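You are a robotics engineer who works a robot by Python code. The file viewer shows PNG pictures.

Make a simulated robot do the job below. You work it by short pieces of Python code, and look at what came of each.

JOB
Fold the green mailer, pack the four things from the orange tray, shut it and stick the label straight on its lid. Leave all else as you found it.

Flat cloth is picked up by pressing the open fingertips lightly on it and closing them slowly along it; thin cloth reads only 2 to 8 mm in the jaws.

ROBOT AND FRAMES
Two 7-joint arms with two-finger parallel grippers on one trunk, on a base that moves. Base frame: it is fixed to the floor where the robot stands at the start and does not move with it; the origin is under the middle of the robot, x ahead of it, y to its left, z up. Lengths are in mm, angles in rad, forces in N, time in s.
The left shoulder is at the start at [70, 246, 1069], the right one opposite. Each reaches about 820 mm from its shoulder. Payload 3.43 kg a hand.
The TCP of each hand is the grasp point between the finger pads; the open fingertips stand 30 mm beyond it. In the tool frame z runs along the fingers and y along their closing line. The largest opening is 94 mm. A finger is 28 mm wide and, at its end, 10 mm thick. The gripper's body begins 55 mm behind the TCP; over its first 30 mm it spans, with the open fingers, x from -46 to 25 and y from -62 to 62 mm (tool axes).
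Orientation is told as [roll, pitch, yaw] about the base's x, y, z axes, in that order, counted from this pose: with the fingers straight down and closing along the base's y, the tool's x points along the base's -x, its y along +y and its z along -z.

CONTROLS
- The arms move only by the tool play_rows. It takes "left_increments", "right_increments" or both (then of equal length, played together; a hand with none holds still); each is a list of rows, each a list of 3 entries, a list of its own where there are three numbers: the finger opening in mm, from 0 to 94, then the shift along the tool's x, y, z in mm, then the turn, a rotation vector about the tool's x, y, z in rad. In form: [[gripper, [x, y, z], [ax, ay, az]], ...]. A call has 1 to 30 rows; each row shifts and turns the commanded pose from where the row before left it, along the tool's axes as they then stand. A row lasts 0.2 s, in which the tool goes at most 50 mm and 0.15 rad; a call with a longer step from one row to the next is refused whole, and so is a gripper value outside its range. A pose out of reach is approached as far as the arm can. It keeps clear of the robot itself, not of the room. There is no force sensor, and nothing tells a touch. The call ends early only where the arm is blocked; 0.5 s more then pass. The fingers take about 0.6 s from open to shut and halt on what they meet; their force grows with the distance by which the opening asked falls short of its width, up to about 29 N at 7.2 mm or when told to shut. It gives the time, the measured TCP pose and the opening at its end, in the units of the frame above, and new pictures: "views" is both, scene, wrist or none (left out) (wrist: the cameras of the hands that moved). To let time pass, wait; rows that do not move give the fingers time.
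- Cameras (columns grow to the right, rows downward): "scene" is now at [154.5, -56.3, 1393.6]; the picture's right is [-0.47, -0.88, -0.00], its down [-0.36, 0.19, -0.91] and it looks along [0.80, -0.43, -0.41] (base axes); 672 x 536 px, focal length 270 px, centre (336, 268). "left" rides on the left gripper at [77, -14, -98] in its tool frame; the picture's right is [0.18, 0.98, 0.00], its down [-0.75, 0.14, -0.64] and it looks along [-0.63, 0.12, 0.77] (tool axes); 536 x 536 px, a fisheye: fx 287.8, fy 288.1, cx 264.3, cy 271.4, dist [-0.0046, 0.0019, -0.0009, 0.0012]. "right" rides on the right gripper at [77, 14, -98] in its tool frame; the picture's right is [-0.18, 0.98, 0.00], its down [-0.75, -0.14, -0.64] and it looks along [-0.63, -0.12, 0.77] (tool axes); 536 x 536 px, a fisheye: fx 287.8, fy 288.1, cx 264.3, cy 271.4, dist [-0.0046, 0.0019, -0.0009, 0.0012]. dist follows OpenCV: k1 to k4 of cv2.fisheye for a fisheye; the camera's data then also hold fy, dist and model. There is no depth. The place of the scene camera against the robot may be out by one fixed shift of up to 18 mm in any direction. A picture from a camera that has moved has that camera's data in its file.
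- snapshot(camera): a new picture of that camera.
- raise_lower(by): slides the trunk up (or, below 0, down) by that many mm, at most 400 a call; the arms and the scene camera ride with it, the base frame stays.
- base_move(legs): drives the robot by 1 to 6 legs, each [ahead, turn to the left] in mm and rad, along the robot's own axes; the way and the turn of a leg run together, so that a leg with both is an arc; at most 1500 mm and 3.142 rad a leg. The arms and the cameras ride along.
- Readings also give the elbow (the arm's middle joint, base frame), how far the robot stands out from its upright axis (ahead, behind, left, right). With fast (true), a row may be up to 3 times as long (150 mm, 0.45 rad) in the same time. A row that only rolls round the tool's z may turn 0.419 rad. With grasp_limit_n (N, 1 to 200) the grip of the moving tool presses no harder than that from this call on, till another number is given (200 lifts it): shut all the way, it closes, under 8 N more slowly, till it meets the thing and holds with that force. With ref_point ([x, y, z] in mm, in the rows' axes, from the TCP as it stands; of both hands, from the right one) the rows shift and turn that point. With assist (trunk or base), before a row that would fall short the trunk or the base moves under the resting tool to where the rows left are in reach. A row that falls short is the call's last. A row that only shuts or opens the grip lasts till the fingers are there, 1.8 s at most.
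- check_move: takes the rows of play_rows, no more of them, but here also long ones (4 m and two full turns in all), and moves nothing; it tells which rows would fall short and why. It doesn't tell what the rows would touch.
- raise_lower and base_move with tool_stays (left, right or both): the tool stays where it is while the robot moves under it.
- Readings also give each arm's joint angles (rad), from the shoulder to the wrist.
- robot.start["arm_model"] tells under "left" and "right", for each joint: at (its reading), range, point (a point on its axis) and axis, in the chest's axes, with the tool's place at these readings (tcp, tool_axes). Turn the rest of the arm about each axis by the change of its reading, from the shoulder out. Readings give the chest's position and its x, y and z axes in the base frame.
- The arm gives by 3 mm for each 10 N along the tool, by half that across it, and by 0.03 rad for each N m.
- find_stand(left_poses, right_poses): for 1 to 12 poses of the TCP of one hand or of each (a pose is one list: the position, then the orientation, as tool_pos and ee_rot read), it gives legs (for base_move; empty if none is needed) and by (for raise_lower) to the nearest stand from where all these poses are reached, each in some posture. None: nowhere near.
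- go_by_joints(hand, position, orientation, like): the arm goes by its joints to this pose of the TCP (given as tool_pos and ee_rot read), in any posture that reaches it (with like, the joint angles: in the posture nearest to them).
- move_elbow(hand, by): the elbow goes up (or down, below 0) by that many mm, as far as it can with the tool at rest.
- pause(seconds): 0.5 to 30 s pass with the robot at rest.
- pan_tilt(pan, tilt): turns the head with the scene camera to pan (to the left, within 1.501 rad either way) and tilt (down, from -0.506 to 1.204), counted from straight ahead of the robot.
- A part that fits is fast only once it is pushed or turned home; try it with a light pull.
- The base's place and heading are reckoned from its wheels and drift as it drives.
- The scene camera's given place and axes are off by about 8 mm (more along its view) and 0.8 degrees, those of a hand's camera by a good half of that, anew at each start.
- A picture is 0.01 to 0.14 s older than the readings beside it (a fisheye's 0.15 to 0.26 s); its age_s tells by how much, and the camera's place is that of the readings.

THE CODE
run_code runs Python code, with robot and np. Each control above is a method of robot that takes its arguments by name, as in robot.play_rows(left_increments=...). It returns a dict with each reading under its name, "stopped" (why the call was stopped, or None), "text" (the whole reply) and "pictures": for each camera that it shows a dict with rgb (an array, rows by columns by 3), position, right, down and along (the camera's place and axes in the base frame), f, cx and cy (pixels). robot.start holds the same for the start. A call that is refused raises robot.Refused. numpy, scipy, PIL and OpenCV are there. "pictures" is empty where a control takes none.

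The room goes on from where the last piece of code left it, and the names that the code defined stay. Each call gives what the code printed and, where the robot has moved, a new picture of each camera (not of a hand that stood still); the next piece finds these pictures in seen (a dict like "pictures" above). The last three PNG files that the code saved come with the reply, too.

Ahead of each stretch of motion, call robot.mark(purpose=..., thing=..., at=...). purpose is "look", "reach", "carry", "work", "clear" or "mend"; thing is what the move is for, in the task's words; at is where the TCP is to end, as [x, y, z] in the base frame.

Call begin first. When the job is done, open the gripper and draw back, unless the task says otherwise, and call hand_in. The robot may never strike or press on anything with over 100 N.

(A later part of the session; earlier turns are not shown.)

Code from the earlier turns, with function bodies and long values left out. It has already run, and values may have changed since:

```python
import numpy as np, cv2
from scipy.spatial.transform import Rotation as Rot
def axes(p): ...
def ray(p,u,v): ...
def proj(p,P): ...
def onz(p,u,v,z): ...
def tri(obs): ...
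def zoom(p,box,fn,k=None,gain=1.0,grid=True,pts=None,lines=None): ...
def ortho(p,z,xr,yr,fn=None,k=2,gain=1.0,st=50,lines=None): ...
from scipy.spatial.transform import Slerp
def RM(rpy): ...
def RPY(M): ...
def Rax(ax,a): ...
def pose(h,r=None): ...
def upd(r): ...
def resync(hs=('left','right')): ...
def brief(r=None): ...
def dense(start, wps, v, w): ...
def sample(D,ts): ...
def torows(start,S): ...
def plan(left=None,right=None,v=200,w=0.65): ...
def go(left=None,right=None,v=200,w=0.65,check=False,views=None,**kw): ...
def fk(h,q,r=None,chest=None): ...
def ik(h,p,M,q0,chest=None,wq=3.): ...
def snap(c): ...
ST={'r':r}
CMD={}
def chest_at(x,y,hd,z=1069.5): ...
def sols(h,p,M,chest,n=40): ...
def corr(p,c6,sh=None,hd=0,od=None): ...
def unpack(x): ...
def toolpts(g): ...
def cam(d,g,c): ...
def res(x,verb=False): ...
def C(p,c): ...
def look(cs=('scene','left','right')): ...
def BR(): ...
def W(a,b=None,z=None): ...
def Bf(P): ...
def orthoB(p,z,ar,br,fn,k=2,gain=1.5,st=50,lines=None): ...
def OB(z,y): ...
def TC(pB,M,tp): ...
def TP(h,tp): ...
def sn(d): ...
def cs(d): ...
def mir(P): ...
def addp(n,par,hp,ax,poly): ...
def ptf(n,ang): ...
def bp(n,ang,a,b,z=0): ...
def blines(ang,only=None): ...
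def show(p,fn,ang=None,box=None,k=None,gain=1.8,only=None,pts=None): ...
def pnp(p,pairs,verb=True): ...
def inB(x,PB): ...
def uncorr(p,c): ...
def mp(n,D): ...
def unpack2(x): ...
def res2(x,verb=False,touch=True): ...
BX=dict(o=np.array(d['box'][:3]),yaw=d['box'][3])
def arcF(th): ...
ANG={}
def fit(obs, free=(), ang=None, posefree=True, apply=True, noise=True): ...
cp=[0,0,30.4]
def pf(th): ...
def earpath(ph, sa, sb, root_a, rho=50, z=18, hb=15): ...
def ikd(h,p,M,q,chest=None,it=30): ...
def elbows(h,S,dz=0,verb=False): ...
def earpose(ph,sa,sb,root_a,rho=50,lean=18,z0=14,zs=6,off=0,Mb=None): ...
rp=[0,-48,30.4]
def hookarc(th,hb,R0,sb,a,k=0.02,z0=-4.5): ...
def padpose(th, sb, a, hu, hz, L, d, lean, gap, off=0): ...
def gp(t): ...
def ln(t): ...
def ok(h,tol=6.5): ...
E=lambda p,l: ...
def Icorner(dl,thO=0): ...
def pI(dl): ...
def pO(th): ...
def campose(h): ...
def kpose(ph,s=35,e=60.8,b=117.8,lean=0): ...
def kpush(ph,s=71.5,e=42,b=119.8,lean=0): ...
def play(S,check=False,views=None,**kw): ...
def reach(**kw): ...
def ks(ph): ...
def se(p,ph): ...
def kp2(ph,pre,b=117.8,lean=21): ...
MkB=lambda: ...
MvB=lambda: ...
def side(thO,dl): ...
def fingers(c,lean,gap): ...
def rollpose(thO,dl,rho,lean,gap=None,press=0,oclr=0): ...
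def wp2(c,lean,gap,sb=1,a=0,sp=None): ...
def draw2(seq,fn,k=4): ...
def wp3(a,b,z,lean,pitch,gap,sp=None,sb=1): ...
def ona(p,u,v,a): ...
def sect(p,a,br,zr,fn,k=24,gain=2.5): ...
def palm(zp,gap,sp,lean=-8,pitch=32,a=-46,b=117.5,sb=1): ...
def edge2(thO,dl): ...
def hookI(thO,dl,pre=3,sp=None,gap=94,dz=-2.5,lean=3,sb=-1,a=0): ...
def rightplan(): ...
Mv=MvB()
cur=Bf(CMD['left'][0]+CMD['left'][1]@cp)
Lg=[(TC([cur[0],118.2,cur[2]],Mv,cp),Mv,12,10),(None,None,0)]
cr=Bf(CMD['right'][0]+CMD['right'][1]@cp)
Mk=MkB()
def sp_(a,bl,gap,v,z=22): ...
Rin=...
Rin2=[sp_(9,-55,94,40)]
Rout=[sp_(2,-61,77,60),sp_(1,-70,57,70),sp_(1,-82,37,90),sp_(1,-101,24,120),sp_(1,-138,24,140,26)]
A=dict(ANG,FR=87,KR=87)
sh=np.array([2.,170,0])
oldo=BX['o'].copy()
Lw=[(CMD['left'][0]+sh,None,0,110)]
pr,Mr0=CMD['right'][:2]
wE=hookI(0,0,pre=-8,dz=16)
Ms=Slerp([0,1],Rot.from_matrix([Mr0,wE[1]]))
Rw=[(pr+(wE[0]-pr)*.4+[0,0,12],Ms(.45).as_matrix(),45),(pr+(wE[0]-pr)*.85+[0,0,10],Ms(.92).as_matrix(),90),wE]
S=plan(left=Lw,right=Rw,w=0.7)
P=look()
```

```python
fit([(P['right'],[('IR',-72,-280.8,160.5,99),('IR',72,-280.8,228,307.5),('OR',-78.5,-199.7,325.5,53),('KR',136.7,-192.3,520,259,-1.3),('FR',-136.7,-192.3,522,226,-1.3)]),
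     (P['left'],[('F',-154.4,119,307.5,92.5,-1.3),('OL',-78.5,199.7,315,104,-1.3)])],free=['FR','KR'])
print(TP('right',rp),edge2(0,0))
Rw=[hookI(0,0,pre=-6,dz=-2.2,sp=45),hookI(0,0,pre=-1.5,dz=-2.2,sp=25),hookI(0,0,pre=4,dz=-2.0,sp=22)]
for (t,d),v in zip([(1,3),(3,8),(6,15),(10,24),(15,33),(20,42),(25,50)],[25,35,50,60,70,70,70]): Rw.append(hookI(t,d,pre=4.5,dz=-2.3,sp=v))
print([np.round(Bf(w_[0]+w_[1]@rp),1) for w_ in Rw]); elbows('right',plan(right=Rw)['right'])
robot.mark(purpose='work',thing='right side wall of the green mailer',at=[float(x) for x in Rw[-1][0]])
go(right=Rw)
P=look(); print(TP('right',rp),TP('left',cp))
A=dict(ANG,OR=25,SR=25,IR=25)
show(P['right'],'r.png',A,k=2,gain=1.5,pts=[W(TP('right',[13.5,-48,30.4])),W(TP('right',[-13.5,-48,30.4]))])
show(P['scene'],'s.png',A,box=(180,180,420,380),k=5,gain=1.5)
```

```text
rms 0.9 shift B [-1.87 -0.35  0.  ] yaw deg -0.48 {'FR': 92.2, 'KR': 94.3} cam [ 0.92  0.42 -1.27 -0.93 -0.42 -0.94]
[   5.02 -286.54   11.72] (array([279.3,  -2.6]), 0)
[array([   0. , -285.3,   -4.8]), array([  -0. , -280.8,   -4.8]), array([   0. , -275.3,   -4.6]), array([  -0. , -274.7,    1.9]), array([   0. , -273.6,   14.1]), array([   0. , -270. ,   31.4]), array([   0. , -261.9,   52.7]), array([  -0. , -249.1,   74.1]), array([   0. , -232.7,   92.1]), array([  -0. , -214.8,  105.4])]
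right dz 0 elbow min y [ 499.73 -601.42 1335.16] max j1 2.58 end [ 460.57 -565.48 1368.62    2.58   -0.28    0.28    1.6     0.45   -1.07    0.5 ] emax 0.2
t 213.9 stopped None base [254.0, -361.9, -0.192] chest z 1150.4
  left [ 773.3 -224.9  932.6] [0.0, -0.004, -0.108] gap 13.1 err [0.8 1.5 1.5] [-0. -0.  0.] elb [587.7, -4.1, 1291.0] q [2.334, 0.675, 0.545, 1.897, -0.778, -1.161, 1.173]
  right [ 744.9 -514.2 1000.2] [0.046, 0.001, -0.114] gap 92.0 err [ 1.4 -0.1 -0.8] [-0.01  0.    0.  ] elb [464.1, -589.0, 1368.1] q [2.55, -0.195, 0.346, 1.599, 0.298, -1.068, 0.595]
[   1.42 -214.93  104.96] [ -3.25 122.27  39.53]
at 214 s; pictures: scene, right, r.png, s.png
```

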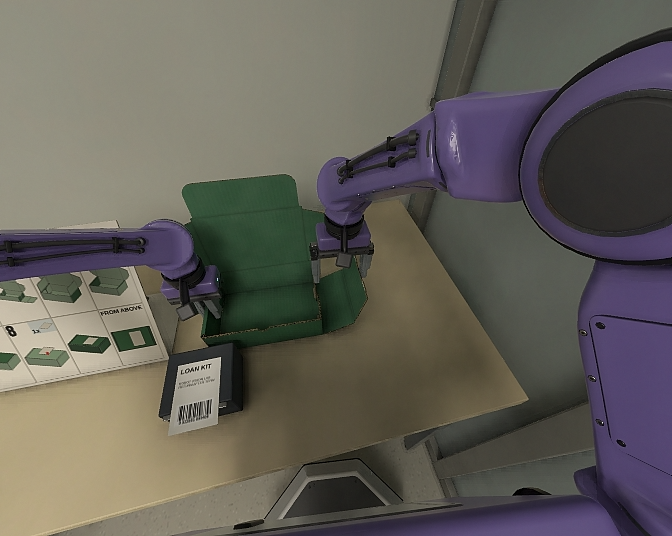

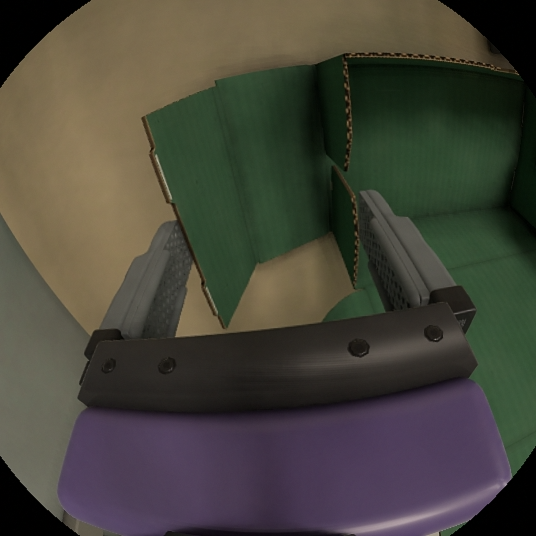

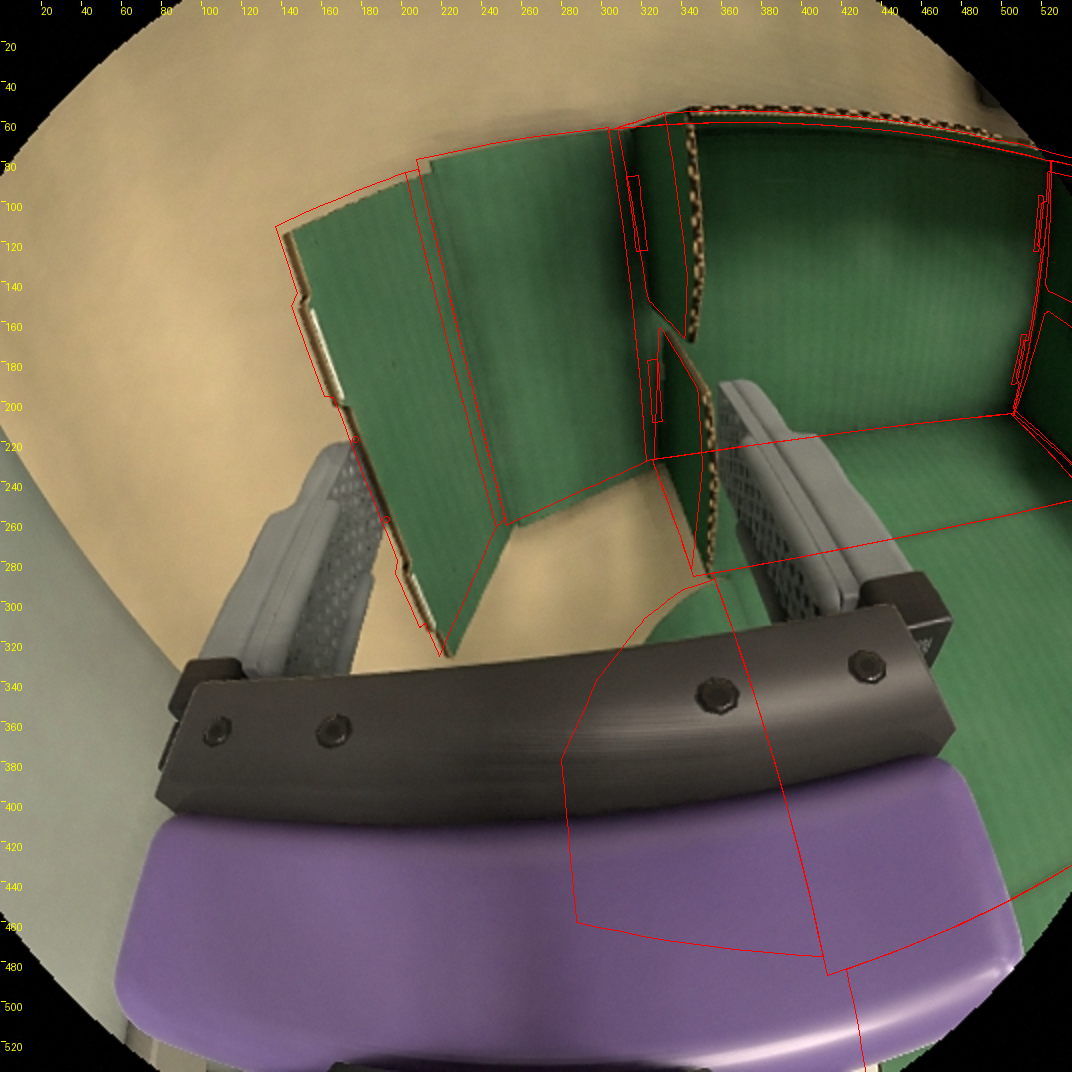

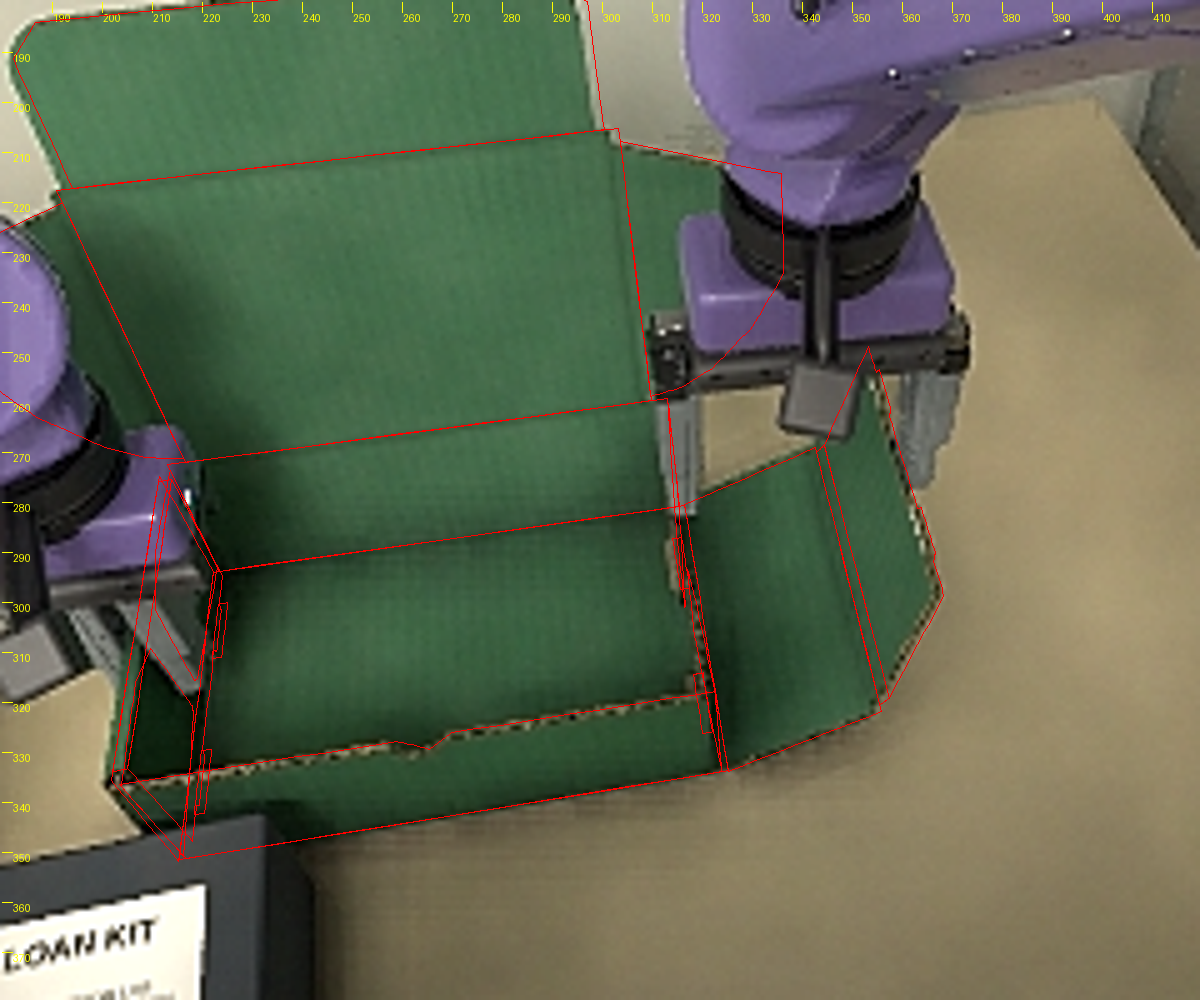

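```python
BX['o']=W(0.5,3,0)
c_=Bf(CMD['right'][0]+CMD['right'][1]@cp); print(c_)
Rw=[wp2([-c_[1]+8,c_[2]+5],3,94,sb=-1,sp=60),wp2([225,110],5,45,sb=-1),wp2([280,92],9,6,sb=-1),wp2([296,65],12,0,sb=-1),wp2([294,24],14,0,sb=-1,sp=110)]
elbows('right',plan(right=Rw,v=150)['right'])
if reach(right=Rw,v=150):
    robot.mark(purpose='reach',thing='right inner wall of the green mailer',at=[float(x) for x in Rw[-1][0]])
    go(right=Rw,v=150)
P=look(); print(TP('right',cp),TP('left',cp))
A=dict(ANG,OR=13,SR=10,IR=10)
show(P['right'],'r.png',A,k=2,gain=1.5)
show(P['scene'],'s.png',A,box=(180,180,420,380),k=5,gain=1.5)
```

```text
[  -0.5  -169.82  107.94]
right dz 0 elbow min y [ 482.72 -707.99 1333.46] max j1 2.57 end [ 482.72 -707.99 1333.46    2.36    0.2     0.19    1.7     0.17   -0.81    0.17] emax 0.1
check 9 rows: every row is in reach
t 216.1 stopped None base [254.0, -361.9, -0.192] chest z 1150.4
  left [ 773.1 -226.7  933.1] [-0.003, -0.004, -0.11] gap 13.1 err [ 0.6 -0.3  2. ] [-0. -0. -0.] elb [587.7, -4.1, 1291.0] q [2.332, 0.675, 0.546, 1.899, -0.78, -1.159, 1.171]
  right [ 728.7 -642.8  915.9] [0.246, 0.005, -0.112] gap 0.0 err [-0.4  0.4 -0.3] [0.   0.01 0.  ] elb [482.1, -710.1, 1330.0] q [2.367, 0.197, 0.19, 1.705, 0.169, -0.82, 0.171]
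[  -0.65 -293.59   23.75] [ -3.75 117.37  40.03]
at 216 s; pictures: scene, right, r.png, s.png
```

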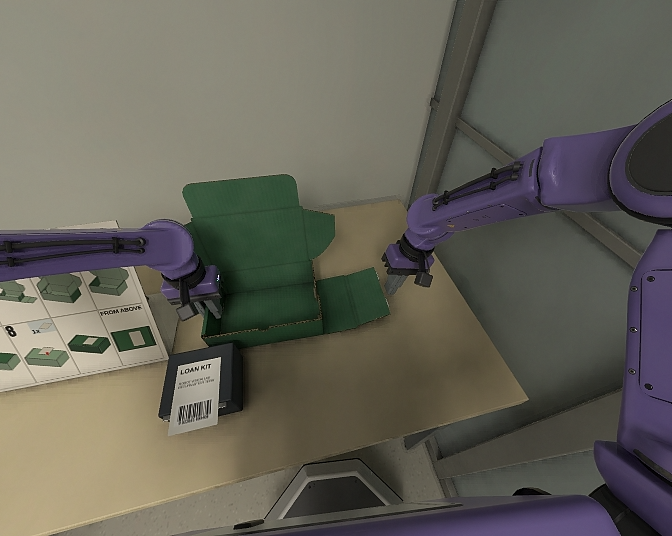

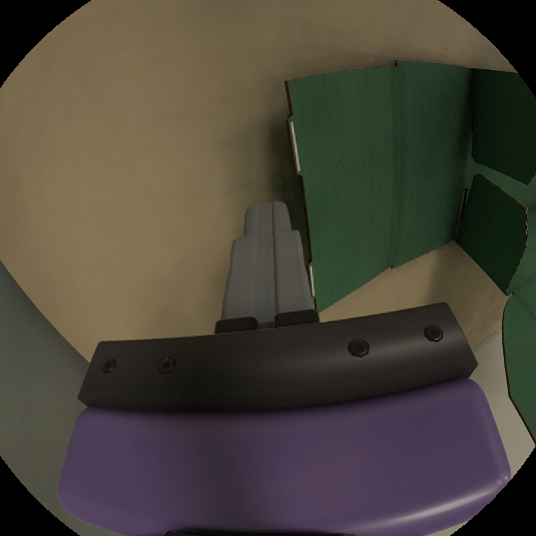

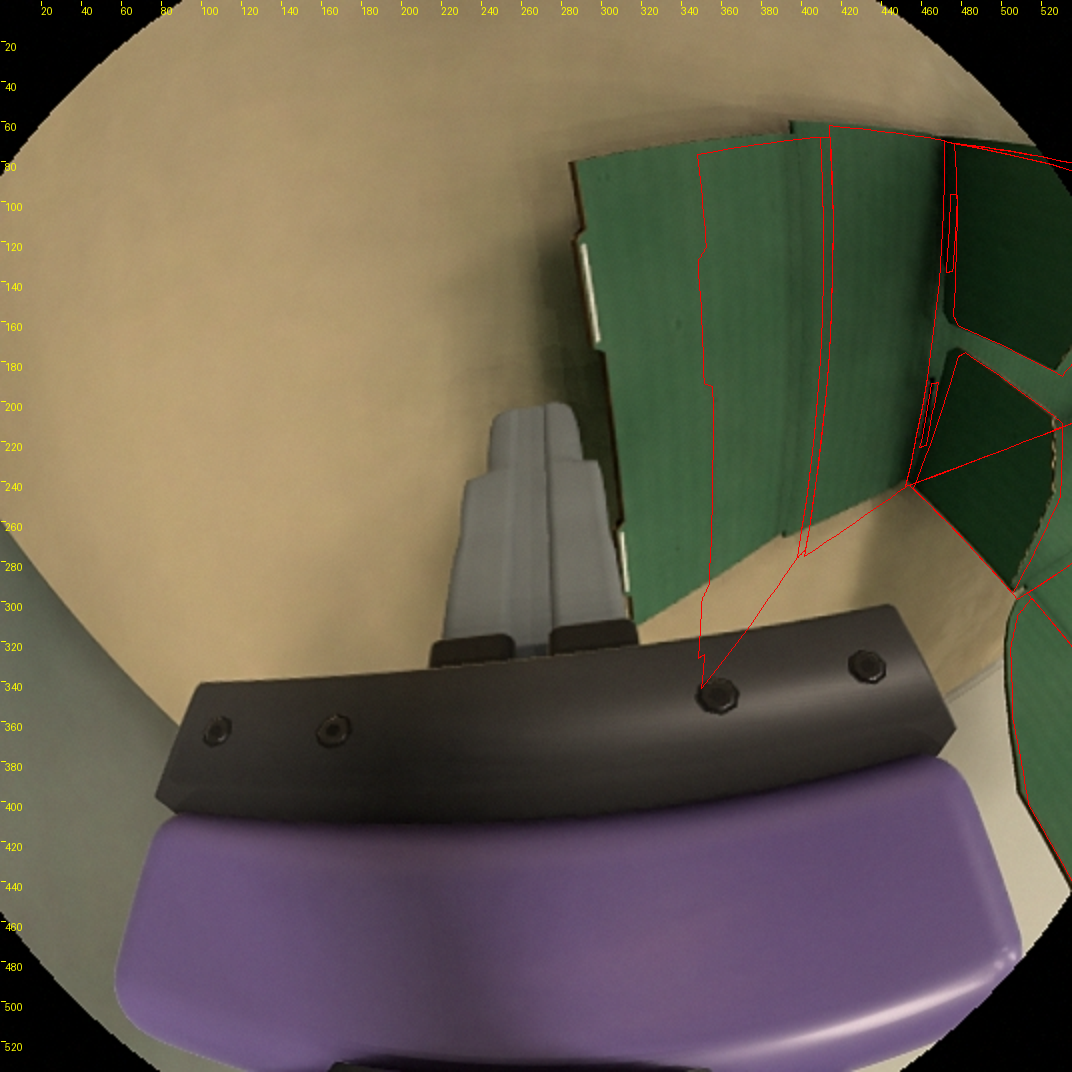

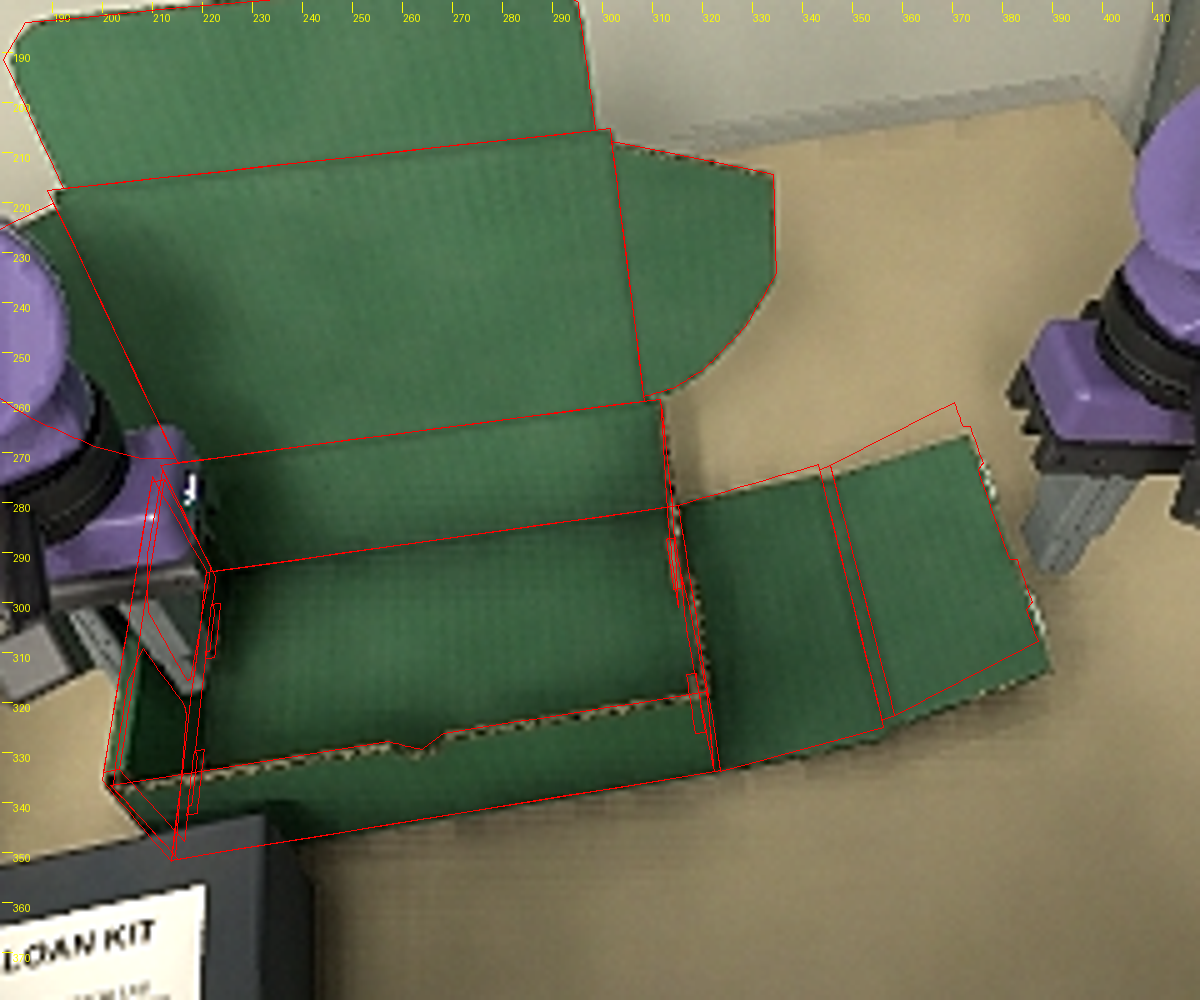

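```python
ANG.update(OR=7,SR=4,IR=4)
fit([(P['right'],[('IR',-72,-280.8,287,80),('IR',72,-280.8,316.5,311),('OR',-78.5,-199.7,394,59.5),('OR',78.5,-199.7,390.5,267.5),('B',78,-122,452,241),('KR',136.7,-192.3,527,208,-1.3),('FR',-136.7,-192.3,528,184,-1.3)]),
     (P['scene'],[('IR',-72,-280.8,389.5,313.5),('IR',72,-280.8,373.5,266.5),('B',-78,-122,323,333.5),('T',309,-111,301.5,205.5)]),
     (P['left'],[('F',-154.4,119,307.5,92.5,-1.3),('OL',-78.5,199.7,315,104,-1.3)])],free=['OR','IR','FR','KR'])
print(edge2(ANG['OR'],ANG['SR']+ANG['IR']),TP('right',cp))
show(P['right'],'r.png',ANG,box=(220,160,360,330),k=6,gain=1.8,pts=[W(TP('right',[13.5,y,z])) for y,z in[(0,30.4),(10,30.4),(10,8.4),(17,8.4),(17,-40),(-17,8.4),(-10,30.4)]])
```

```text
rms 0.81 shift B [-0.58 -1.53  0.  ] yaw deg 0.46 {'OR': 3.1, 'IR': 11.5, 'FR': 92.4, 'KR': 92.5} cam [-1.62  1.62 -1.93  0.29  0.85 -0.04  1.33 -2.46 -1.09]
(array([275.56,  26.75]), 18.69288592282942) [  -2.42 -292.05   23.75]
at 216 s; pictures: r.png
```

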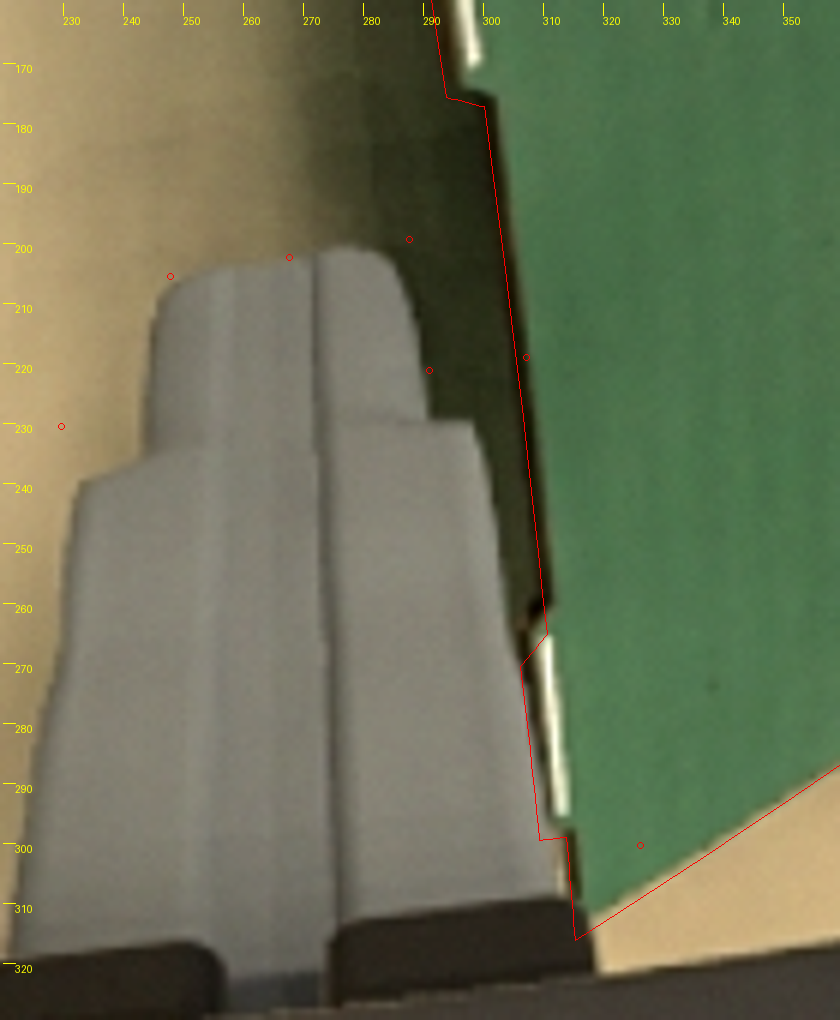

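```python
def toolray(h,p,u,v):
    t,M=pose(h); return M.T@(np.array(p['position'])-t),M.T@ray(p,u,v)
def onT(h,p,u,v,ax,val):
    o,d=toolray(h,p,u,v); return o+d*(val-o[ax])/d[ax]
pl=P['left']; pr_=P['right']
print('left open finger, pad plane y=47:')
for n,(u,v) in dict(tipnear=(353.5,229.5),tipfar=(337.5,267),ribnear=(362,260),ribfar=(343,295)).items(): print(n,onT('left',pl,u,v,1,47 if 'tip' in n else 45))
print('right closed, x=13.5')
for n,(u,v) in dict(tip=(268,202),tipback=(286,204),thin_top=(290.5,229),shoulder=(298,230),sh2=(232.5,240),thick_top=(313,309),th2=(221,318),mount=(317,309.5)).items(): print(n,onT('right',pr_,u,v,0,13.5))
```

```text
left open finger, pad plane y=47:
tipnear [10.66 47.   35.95]
tipfar [-16.92  47.    36.08]
ribnear [ 9.42 45.    9.29]
ribfar [-16.36  45.    10.93]
right closed, x=13.5
tip [13.5   0.17 30.74]
tipback [13.5   8.86 25.57]
thin_top [13.5   9.26  2.25]
shoulder [13.5  12.22  0.69]
sh2 [ 13.5  -15.02   0.43]
thick_top [ 13.5   12.7  -42.68]
th2 [ 13.5  -14.88 -41.98]
mount [ 13.5   13.82 -43.08]
at 216 s; pictures: none, as the robot has not moved
```

```python
FP=np.array([(0,0),(0,25.5),(-2.1,25.5),(-2.1,80),(13.6,85),(13.6,29.7),(10,29.7),(10,3),(7,0)],float)
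def backedge(thO,dl,v,lean,gap,pre):
    T_,al=edge2(thO,dl); up=np.array([sn(lean),cs(lean)]); y=np.array([cs(lean),-sn(lean)])
    return T_-v*up+(10+gap/2-pre)*y,lean,gap
d0=ANG['SR']+ANG['IR']; t0=ANG['OR']
sq=[((t0,d0),backedge(t0,d0,23.5,12,0,-5)),((t0,d0),backedge(t0,d0,23.5,12,0,2.5))]
sq+=[((t,d),backedge(t,d,24,12,0,3)) for t,d in[(6,24),(12,34),(20,43),(28,49)]]
cfR=[(38,53,50,14,8),(48,57,49,18,28),(59,64,48,24,56),(69,76,47,28,76),(77,89,47,28,72)]
sq+=[((c[0],c[1]),rollpose(*c)) for c in cfR]
for s_ in sq: print(s_)
draw2(sq[1:4]+sq[5:],'d.png')
Rw=[wp2(*s_[1],sb=-1,sp=v) for s_,v in zip(sq,[50,25,35,60,75,80,80,80,75,65,60])]
elbows('right',plan(right=Rw)['right']); reach(right=Rw)
```

```text
((3.1463470899646477, 15.546538832864771), (array([285.35,   0.64]), 12, 0))
((3.1463470899646477, 15.546538832864771), (array([278.01,   2.2 ]), 12, 0))
((6, 24), (array([271.11,  19.87]), 12, 0))
((12, 34), (array([256.9 ,  45.51]), 12, 0))
((20, 43), (array([235.45,  70.08]), 12, 0))
((28, 49), (array([213.25,  87.26]), 12, 0))
((38, 53), (array([198.13, 100.27]), 14, 8.0))
((48, 57), (array([183.4 , 105.52]), 18, 28.0))
((59, 64), (array([166.33, 100.45]), 24, 56.0))
((69, 76), (array([146.29,  85.78]), 28, 76.0))
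((77, 89), (array([125.19,  74.3 ]), 28, 72.0))
right dz 0 elbow min y [ 482.83 -708.29 1333.43] max j1 2.51 end [ 492.66 -676.91 1335.11    2.35    0.11    0.46    1.66    0.34   -0.8     0.27] emax 0.2
check 21 rows: every row is in reach
at 216 s; pictures: scene, d.png
```

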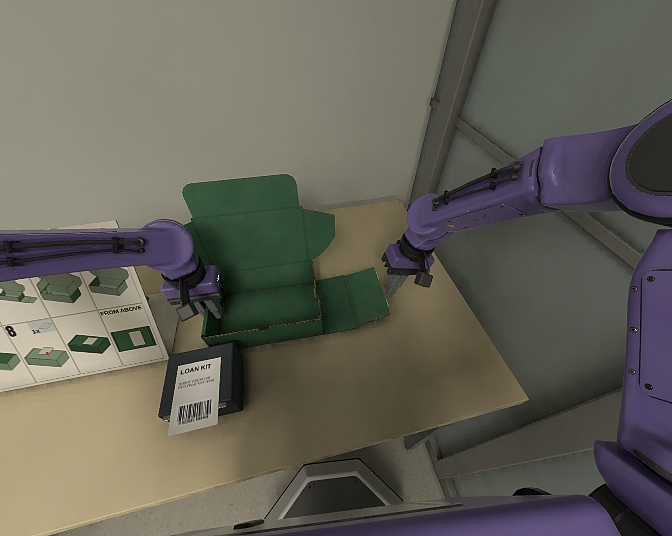

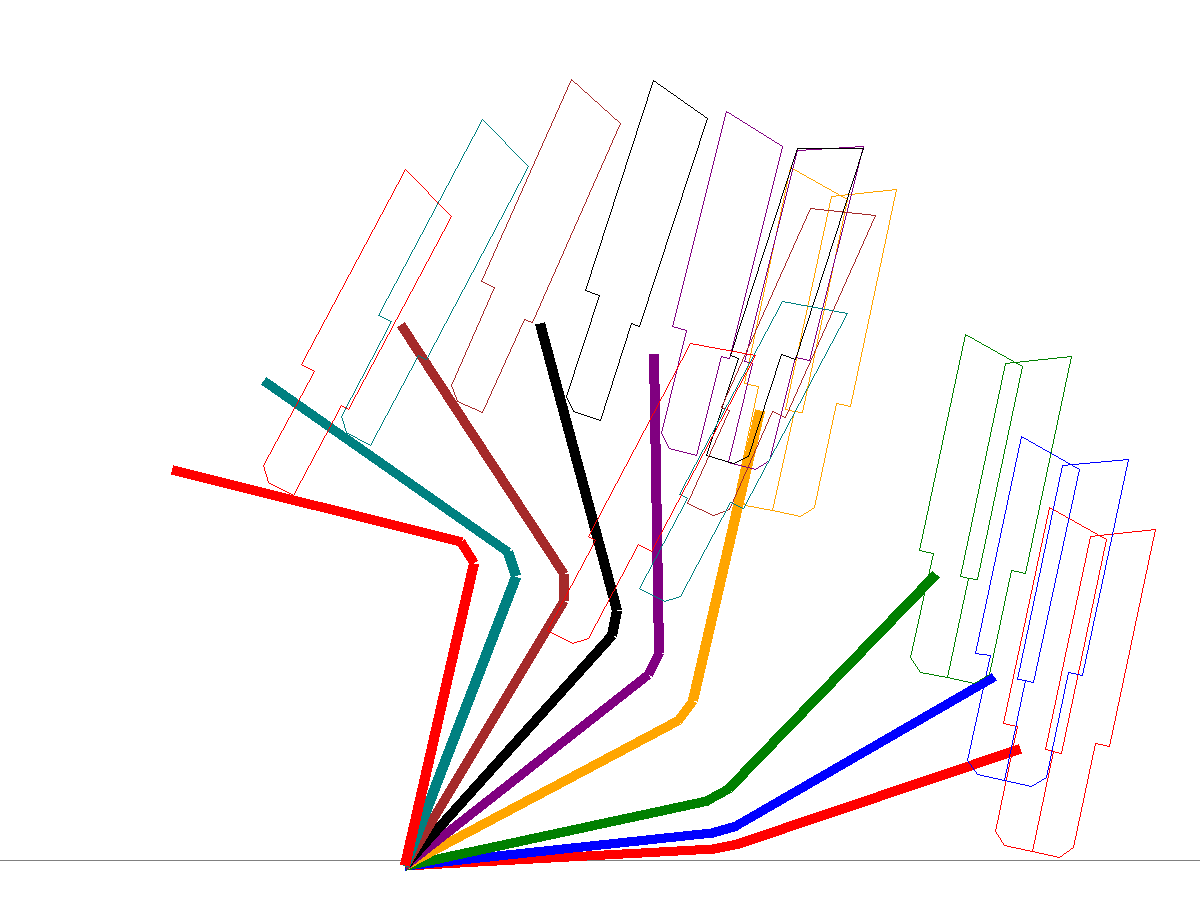

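```python
Rw[0]=wp2([286,3.5],12,0,sb=-1,sp=50); Rw[1]=wp2([278,3.5],12,0,sb=-1,sp=25)
robot.mark(purpose='work',thing='right side wall of the green mailer',at=[float(x) for x in Rw[7][0]])
go(right=Rw[:8])
P=look(); print(TP('right',cp),TP('left',cp))
A=dict(ANG,OR=48,SR=28,IR=29)
show(P['right'],'r.png',A,k=2,gain=1.5)
show(P['scene'],'s.png',A,box=(180,180,420,380),k=5,gain=1.5)
```

```text
t 219.8 stopped None base [254.0, -361.9, -0.192] chest z 1150.4
  left [ 773.  -226.8  933. ] [-0.002, -0.004, -0.11] gap 13.1 err [ 0.5 -0.4  1.9] [-0. -0. -0.] elb [587.8, -3.4, 1295.3] q [2.334, 0.674, 0.546, 1.899, -0.78, -1.159, 1.173]
  right [ 741.5 -537.1  997.9] [0.312, -0.003, -0.106] gap 28.3 err [-0.8 -0.1  0.8] [-0. -0.  0.] elb [465.3, -661.3, 1367.5] q [2.505, 0.07, 0.363, 1.686, 0.309, -0.949, 0.379]
[  -0.72 -183.66  106.3 ] [ -2.3  118.84  39.93]
at 220 s; pictures: scene, right, r.png, s.png
```

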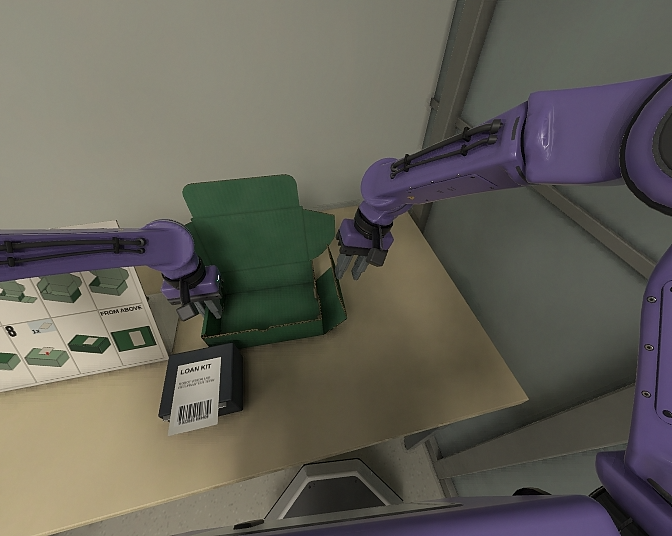

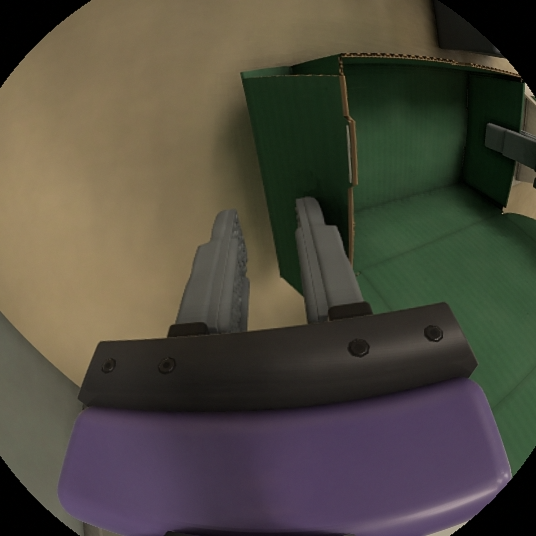

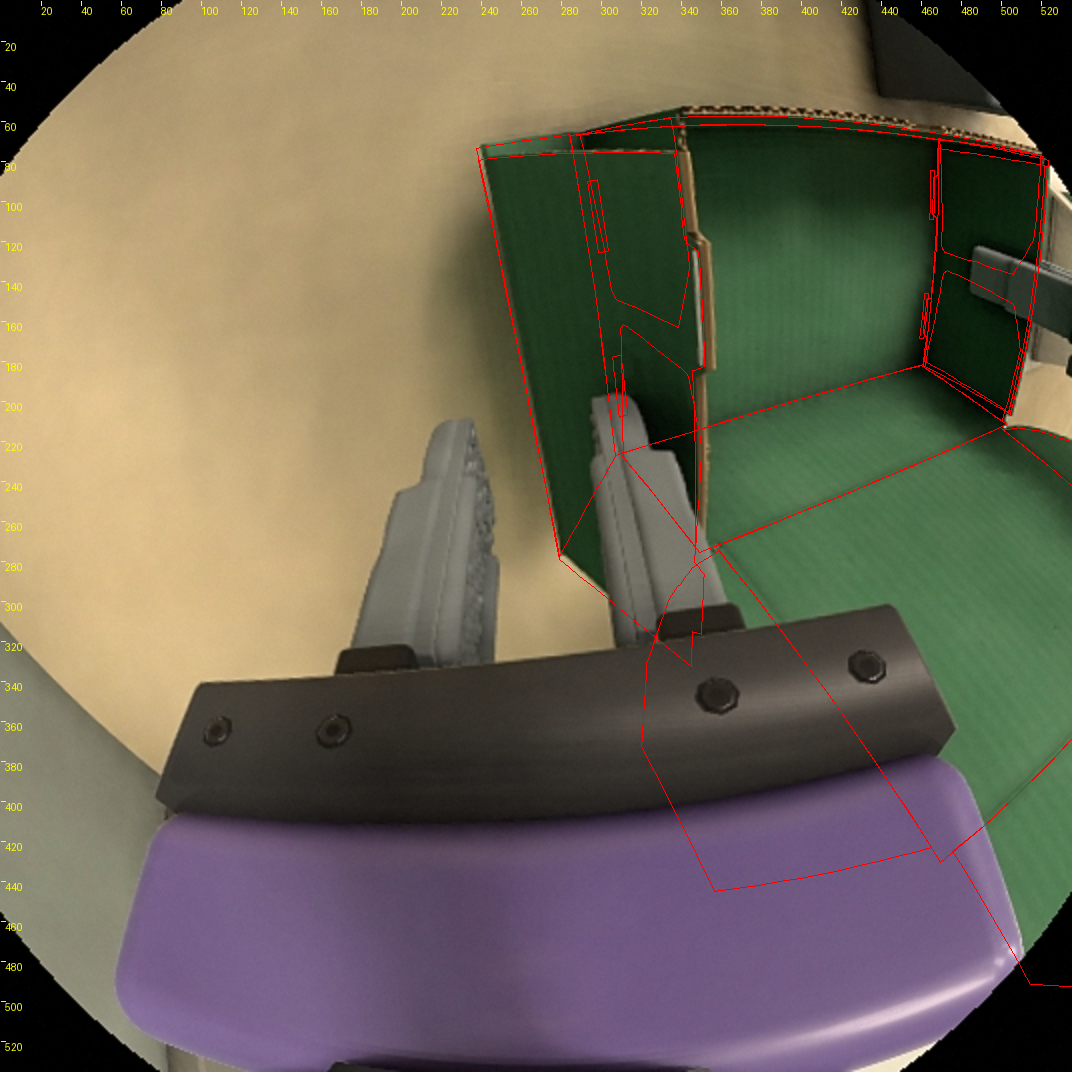

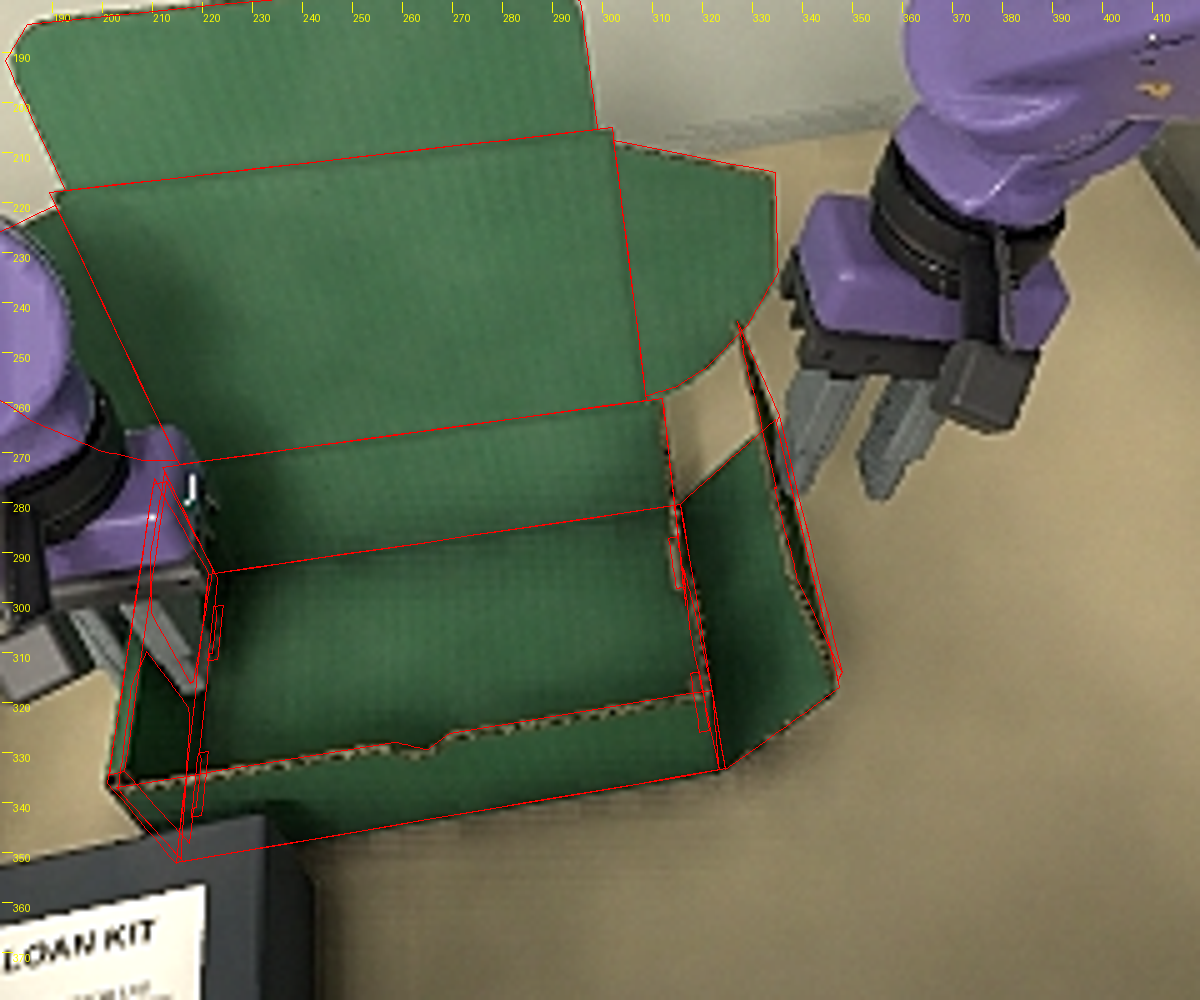

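```python
BX['o']=W(0,1,0)
cfR2=[(59,64,48,24,56),(69,76,47,28,76),(77,89,47,28,72),(84,98,48,26,None),(90,110,50,22,None),(90,128,54,15,None)]
sq=[((c[0],c[1]),rollpose(*c)) for c in cfR2]; print(sq, rollpose(90,146,58,8,None))
Rw=[wp2(*s_[1],sb=-1,sp=v) for s_,v in zip(sq,[75,70,65,50,45,45])]
Rw+=[wp3(6,102.5,32,8,12,41,sp=45,sb=-1),wp3(12,110,27,1,23,31,sp=35,sb=-1),wp3(17,118,25,-6,30,28,sp=25,sb=-1)]
elbows('right',plan(right=Rw,w=0.55)['right'])
if reach(right=Rw,w=0.55):
    robot.mark(purpose='work',thing='right inner wall of the green mailer',at=[float(x) for x in Rw[-1][0]])
    go(right=Rw,w=0.55)
P=look(); print(TP('right',cp),TP('left',cp),TP('right',[23.5,-8,-55]))
A=dict(ANG,OR=90,SR=70,IR=102)
show(P['right'],'r.png',A,k=2,gain=2)
sect(P['right'],-74.5,(-131,-100),(62,93),'c.png')
show(P['left'],'l.png',A,box=(0,40,380,340),k=3,gain=2.5)
```

```text
[((59, 64), (array([166.33, 100.45]), 24, 56.0)), ((69, 76), (array([146.29,  85.78]), 28, 76.0)), ((77, 89), (array([125.19,  74.3 ]), 28, 72.0)), ((84, 98), (array([104.31,  68.13]), 26, 53.75)), ((90, 110), (array([96.77, 54.28]), 22, 55.25)), ((90, 128), (array([98.21, 41.33]), 15, 50.25))] (array([102.55,  28.96]), 8, 40.25)
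right dz 0 elbow min y [ 481.1  -687.27 1344.36] max j1 2.51 end [ 476.47 -527.63 1342.06    2.49   -0.4     0.51    1.82   -1.08   -0.47    1.72] emax 0.0
check 17 rows: every row is in reach
t 225.1 stopped None base [254.0, -361.9, -0.192] chest z 1147.8
  left [ 773.1 -227.2  933. ] [-0.003, 0.002, -0.102] gap 13.1 err [ 0.6 -0.8  1.9] [-0.    0.    0.01] elb [589.6, -6.9, 1293.7] q [2.328, 0.668, 0.548, 1.888, -0.768, -1.162, 1.175]
  right [ 752.1 -455.7  916.8] [-0.094, -0.517, -0.048] gap 30.0 err [-0.4  3.4  3. ] [0.02 0.   0.01] elb [488.0, -569.0, 1338.1] q [2.412, -0.253, 0.592, 1.822, -1.225, -0.595, 1.815]
[  16.19 -113.9    27.82] [ -2.34 117.42  39.93] [ -46.53 -117.51   90.77]
at 225 s; pictures: scene, right, r.png, c.png, l.png
```

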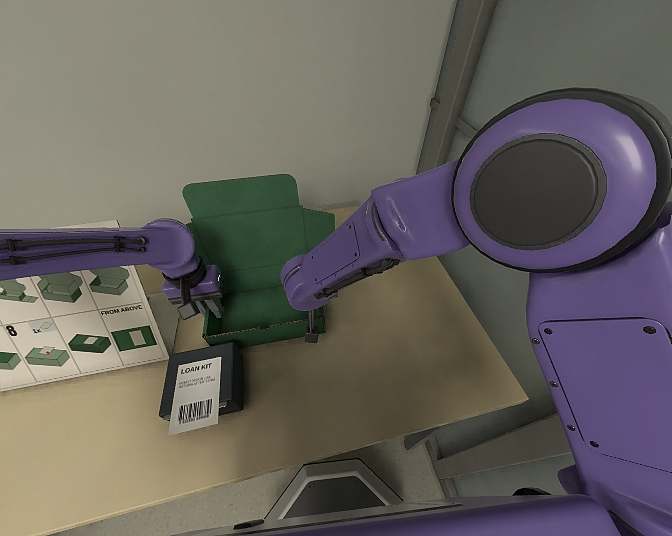

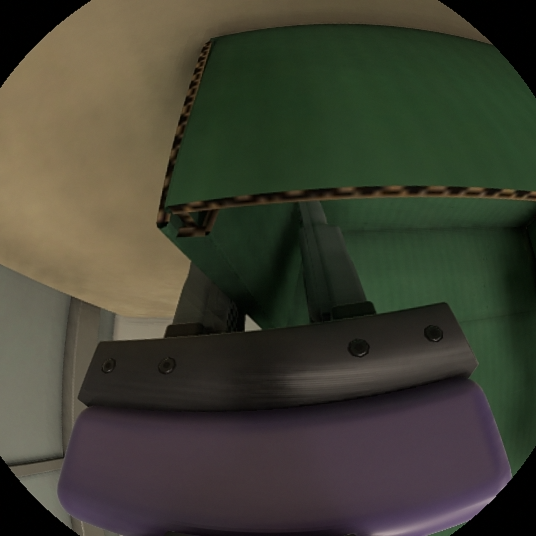

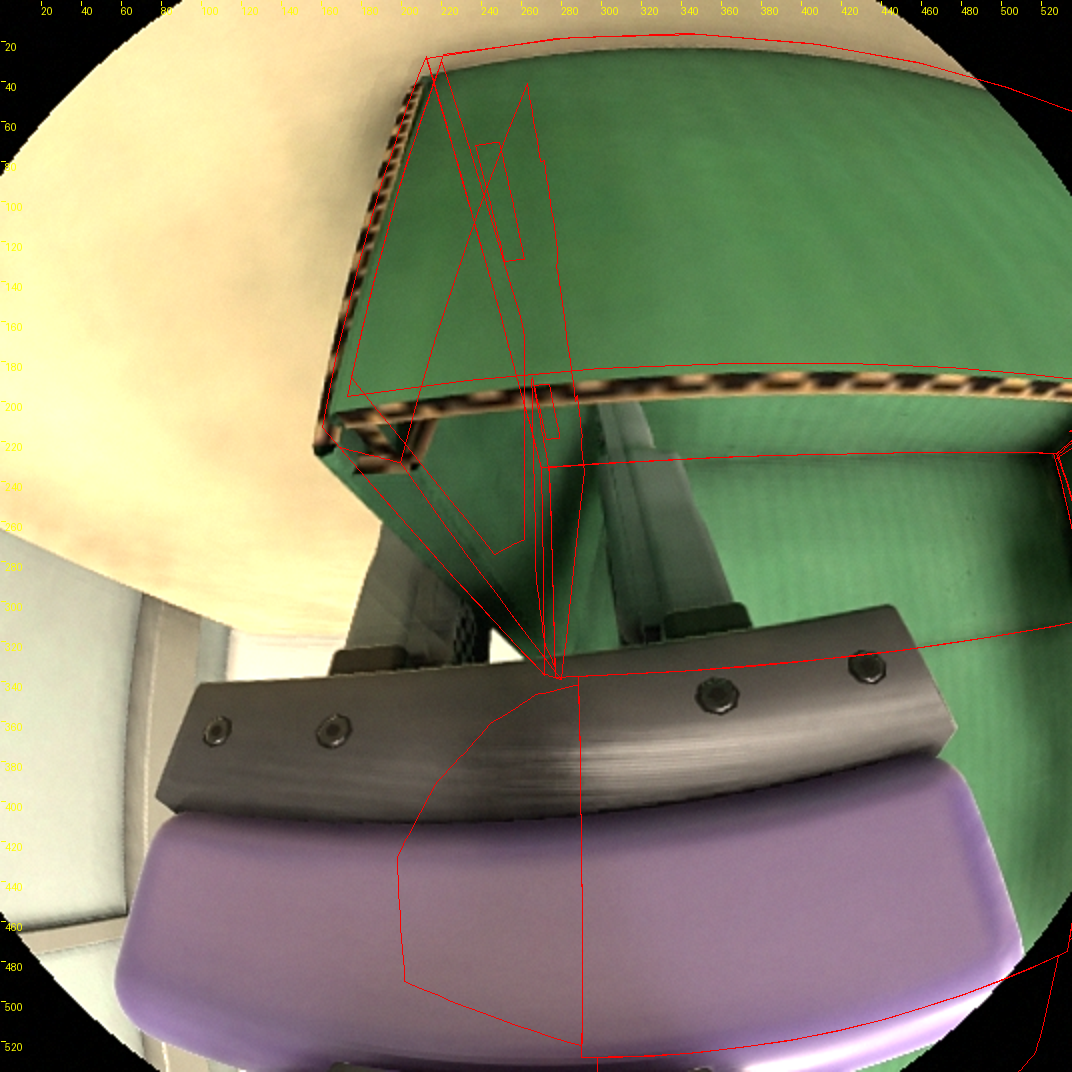

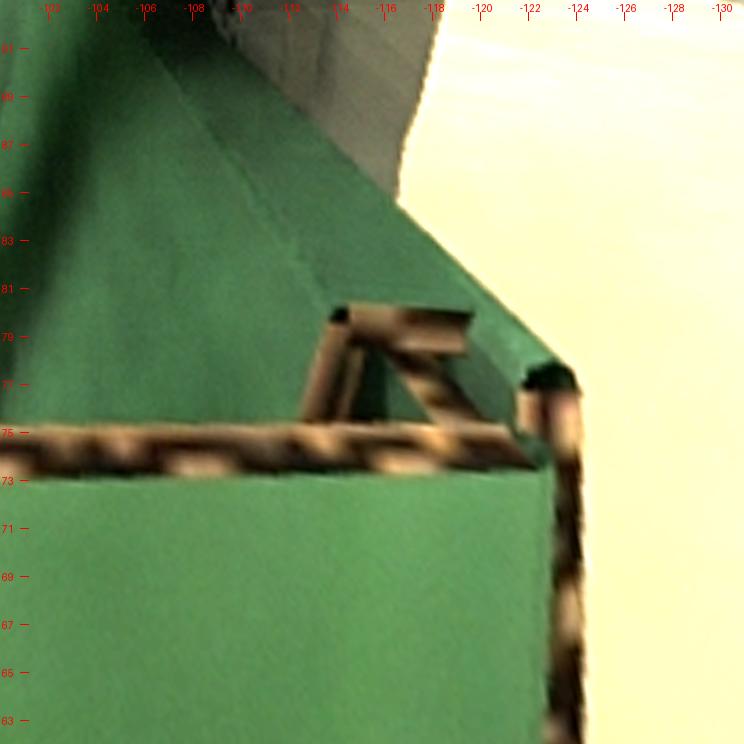

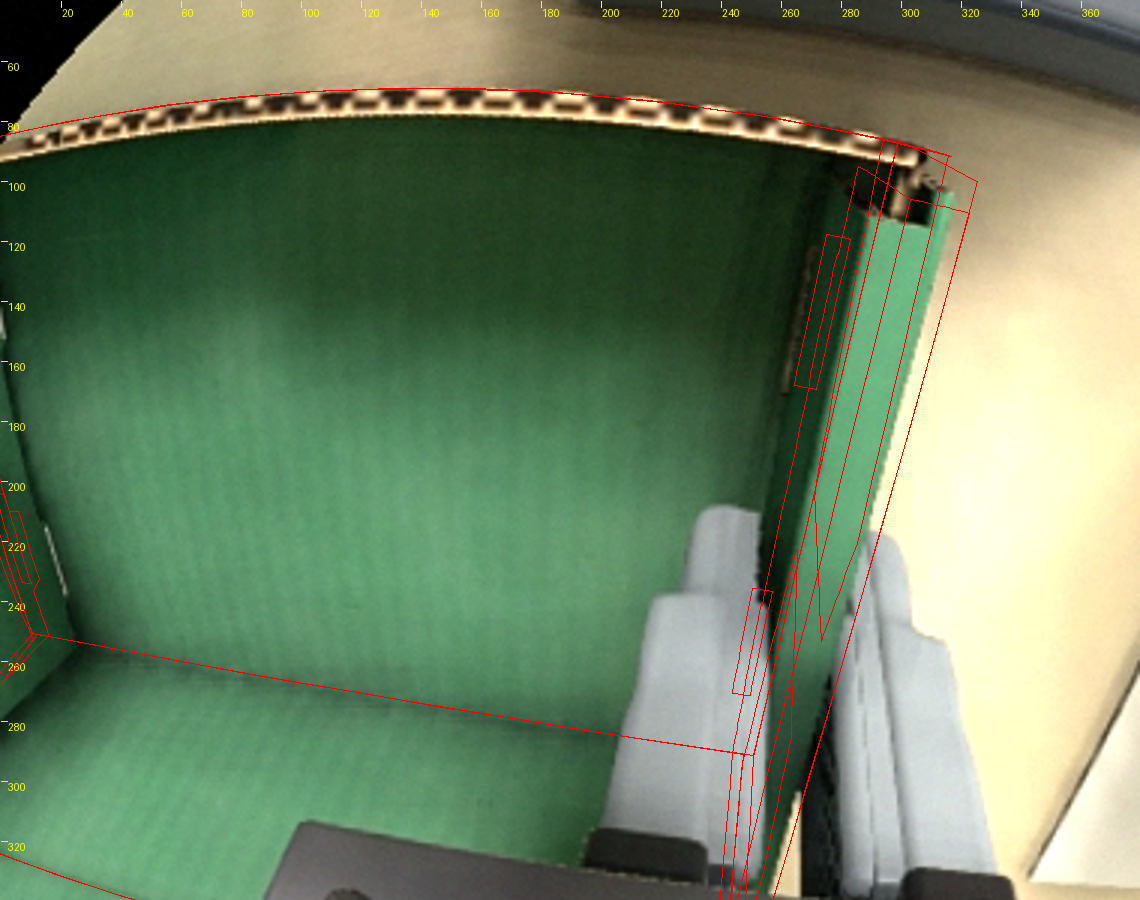

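```python
BX['o']=W(1,-1.5,0)
Rw=[wp3(17,120,25.5,-8,31,20,sp=6,sb=-1),wp3(17,121.5,25.5,-9,32,10,sp=2.5,sb=-1)]
robot.mark(purpose='work',thing='tabs of the right inner wall of the green mailer',at=[float(x) for x in Rw[-1][0]])
go(right=Rw,w=0.3)
P=look(); print(TP('right',cp),TP('left',cp),TP('right',[23.5,-8,-55]),TP('right',[13.5,ST['r']['right_finger_gap']/2,30.4]))
show(P['right'],'r.png',None,box=(130,150,400,380),k=4,gain=2.4)
sect(P['right'],-74.5,(-131,-100),(62,93),'c.png')
show(P['left'],'l.png',A,box=(0,100,120,300),k=5,gain=2.5)
```

```text
t 226.8 stopped None base [254.0, -361.9, -0.192] chest z 1150.1
  left [ 773.1 -226.5  933.1] [-0.001, -0.002, -0.102] gap 13.1 err [ 0.6 -0.1  2. ] [-0.   -0.    0.01] elb [588.6, -4.5, 1289.7] q [2.328, 0.672, 0.545, 1.892, -0.775, -1.159, 1.175]
  right [ 752.1 -461.7  918. ] [-0.134, -0.543, -0.021] gap 16.0 err [-0.   1.1  4.4] [0.04 0.01 0.01] elb [504.1, -593.0, 1330.7] q [2.349, -0.175, 0.642, 1.834, -1.356, -0.731, 1.92]
[  16.59 -119.11   29.54] [ -3.29 119.68  40.03] [ -47.88 -121.13   90.77] [   4.94 -112.15   21.65]
at 227 s; pictures: scene, right, r.png, c.png, l.png
```

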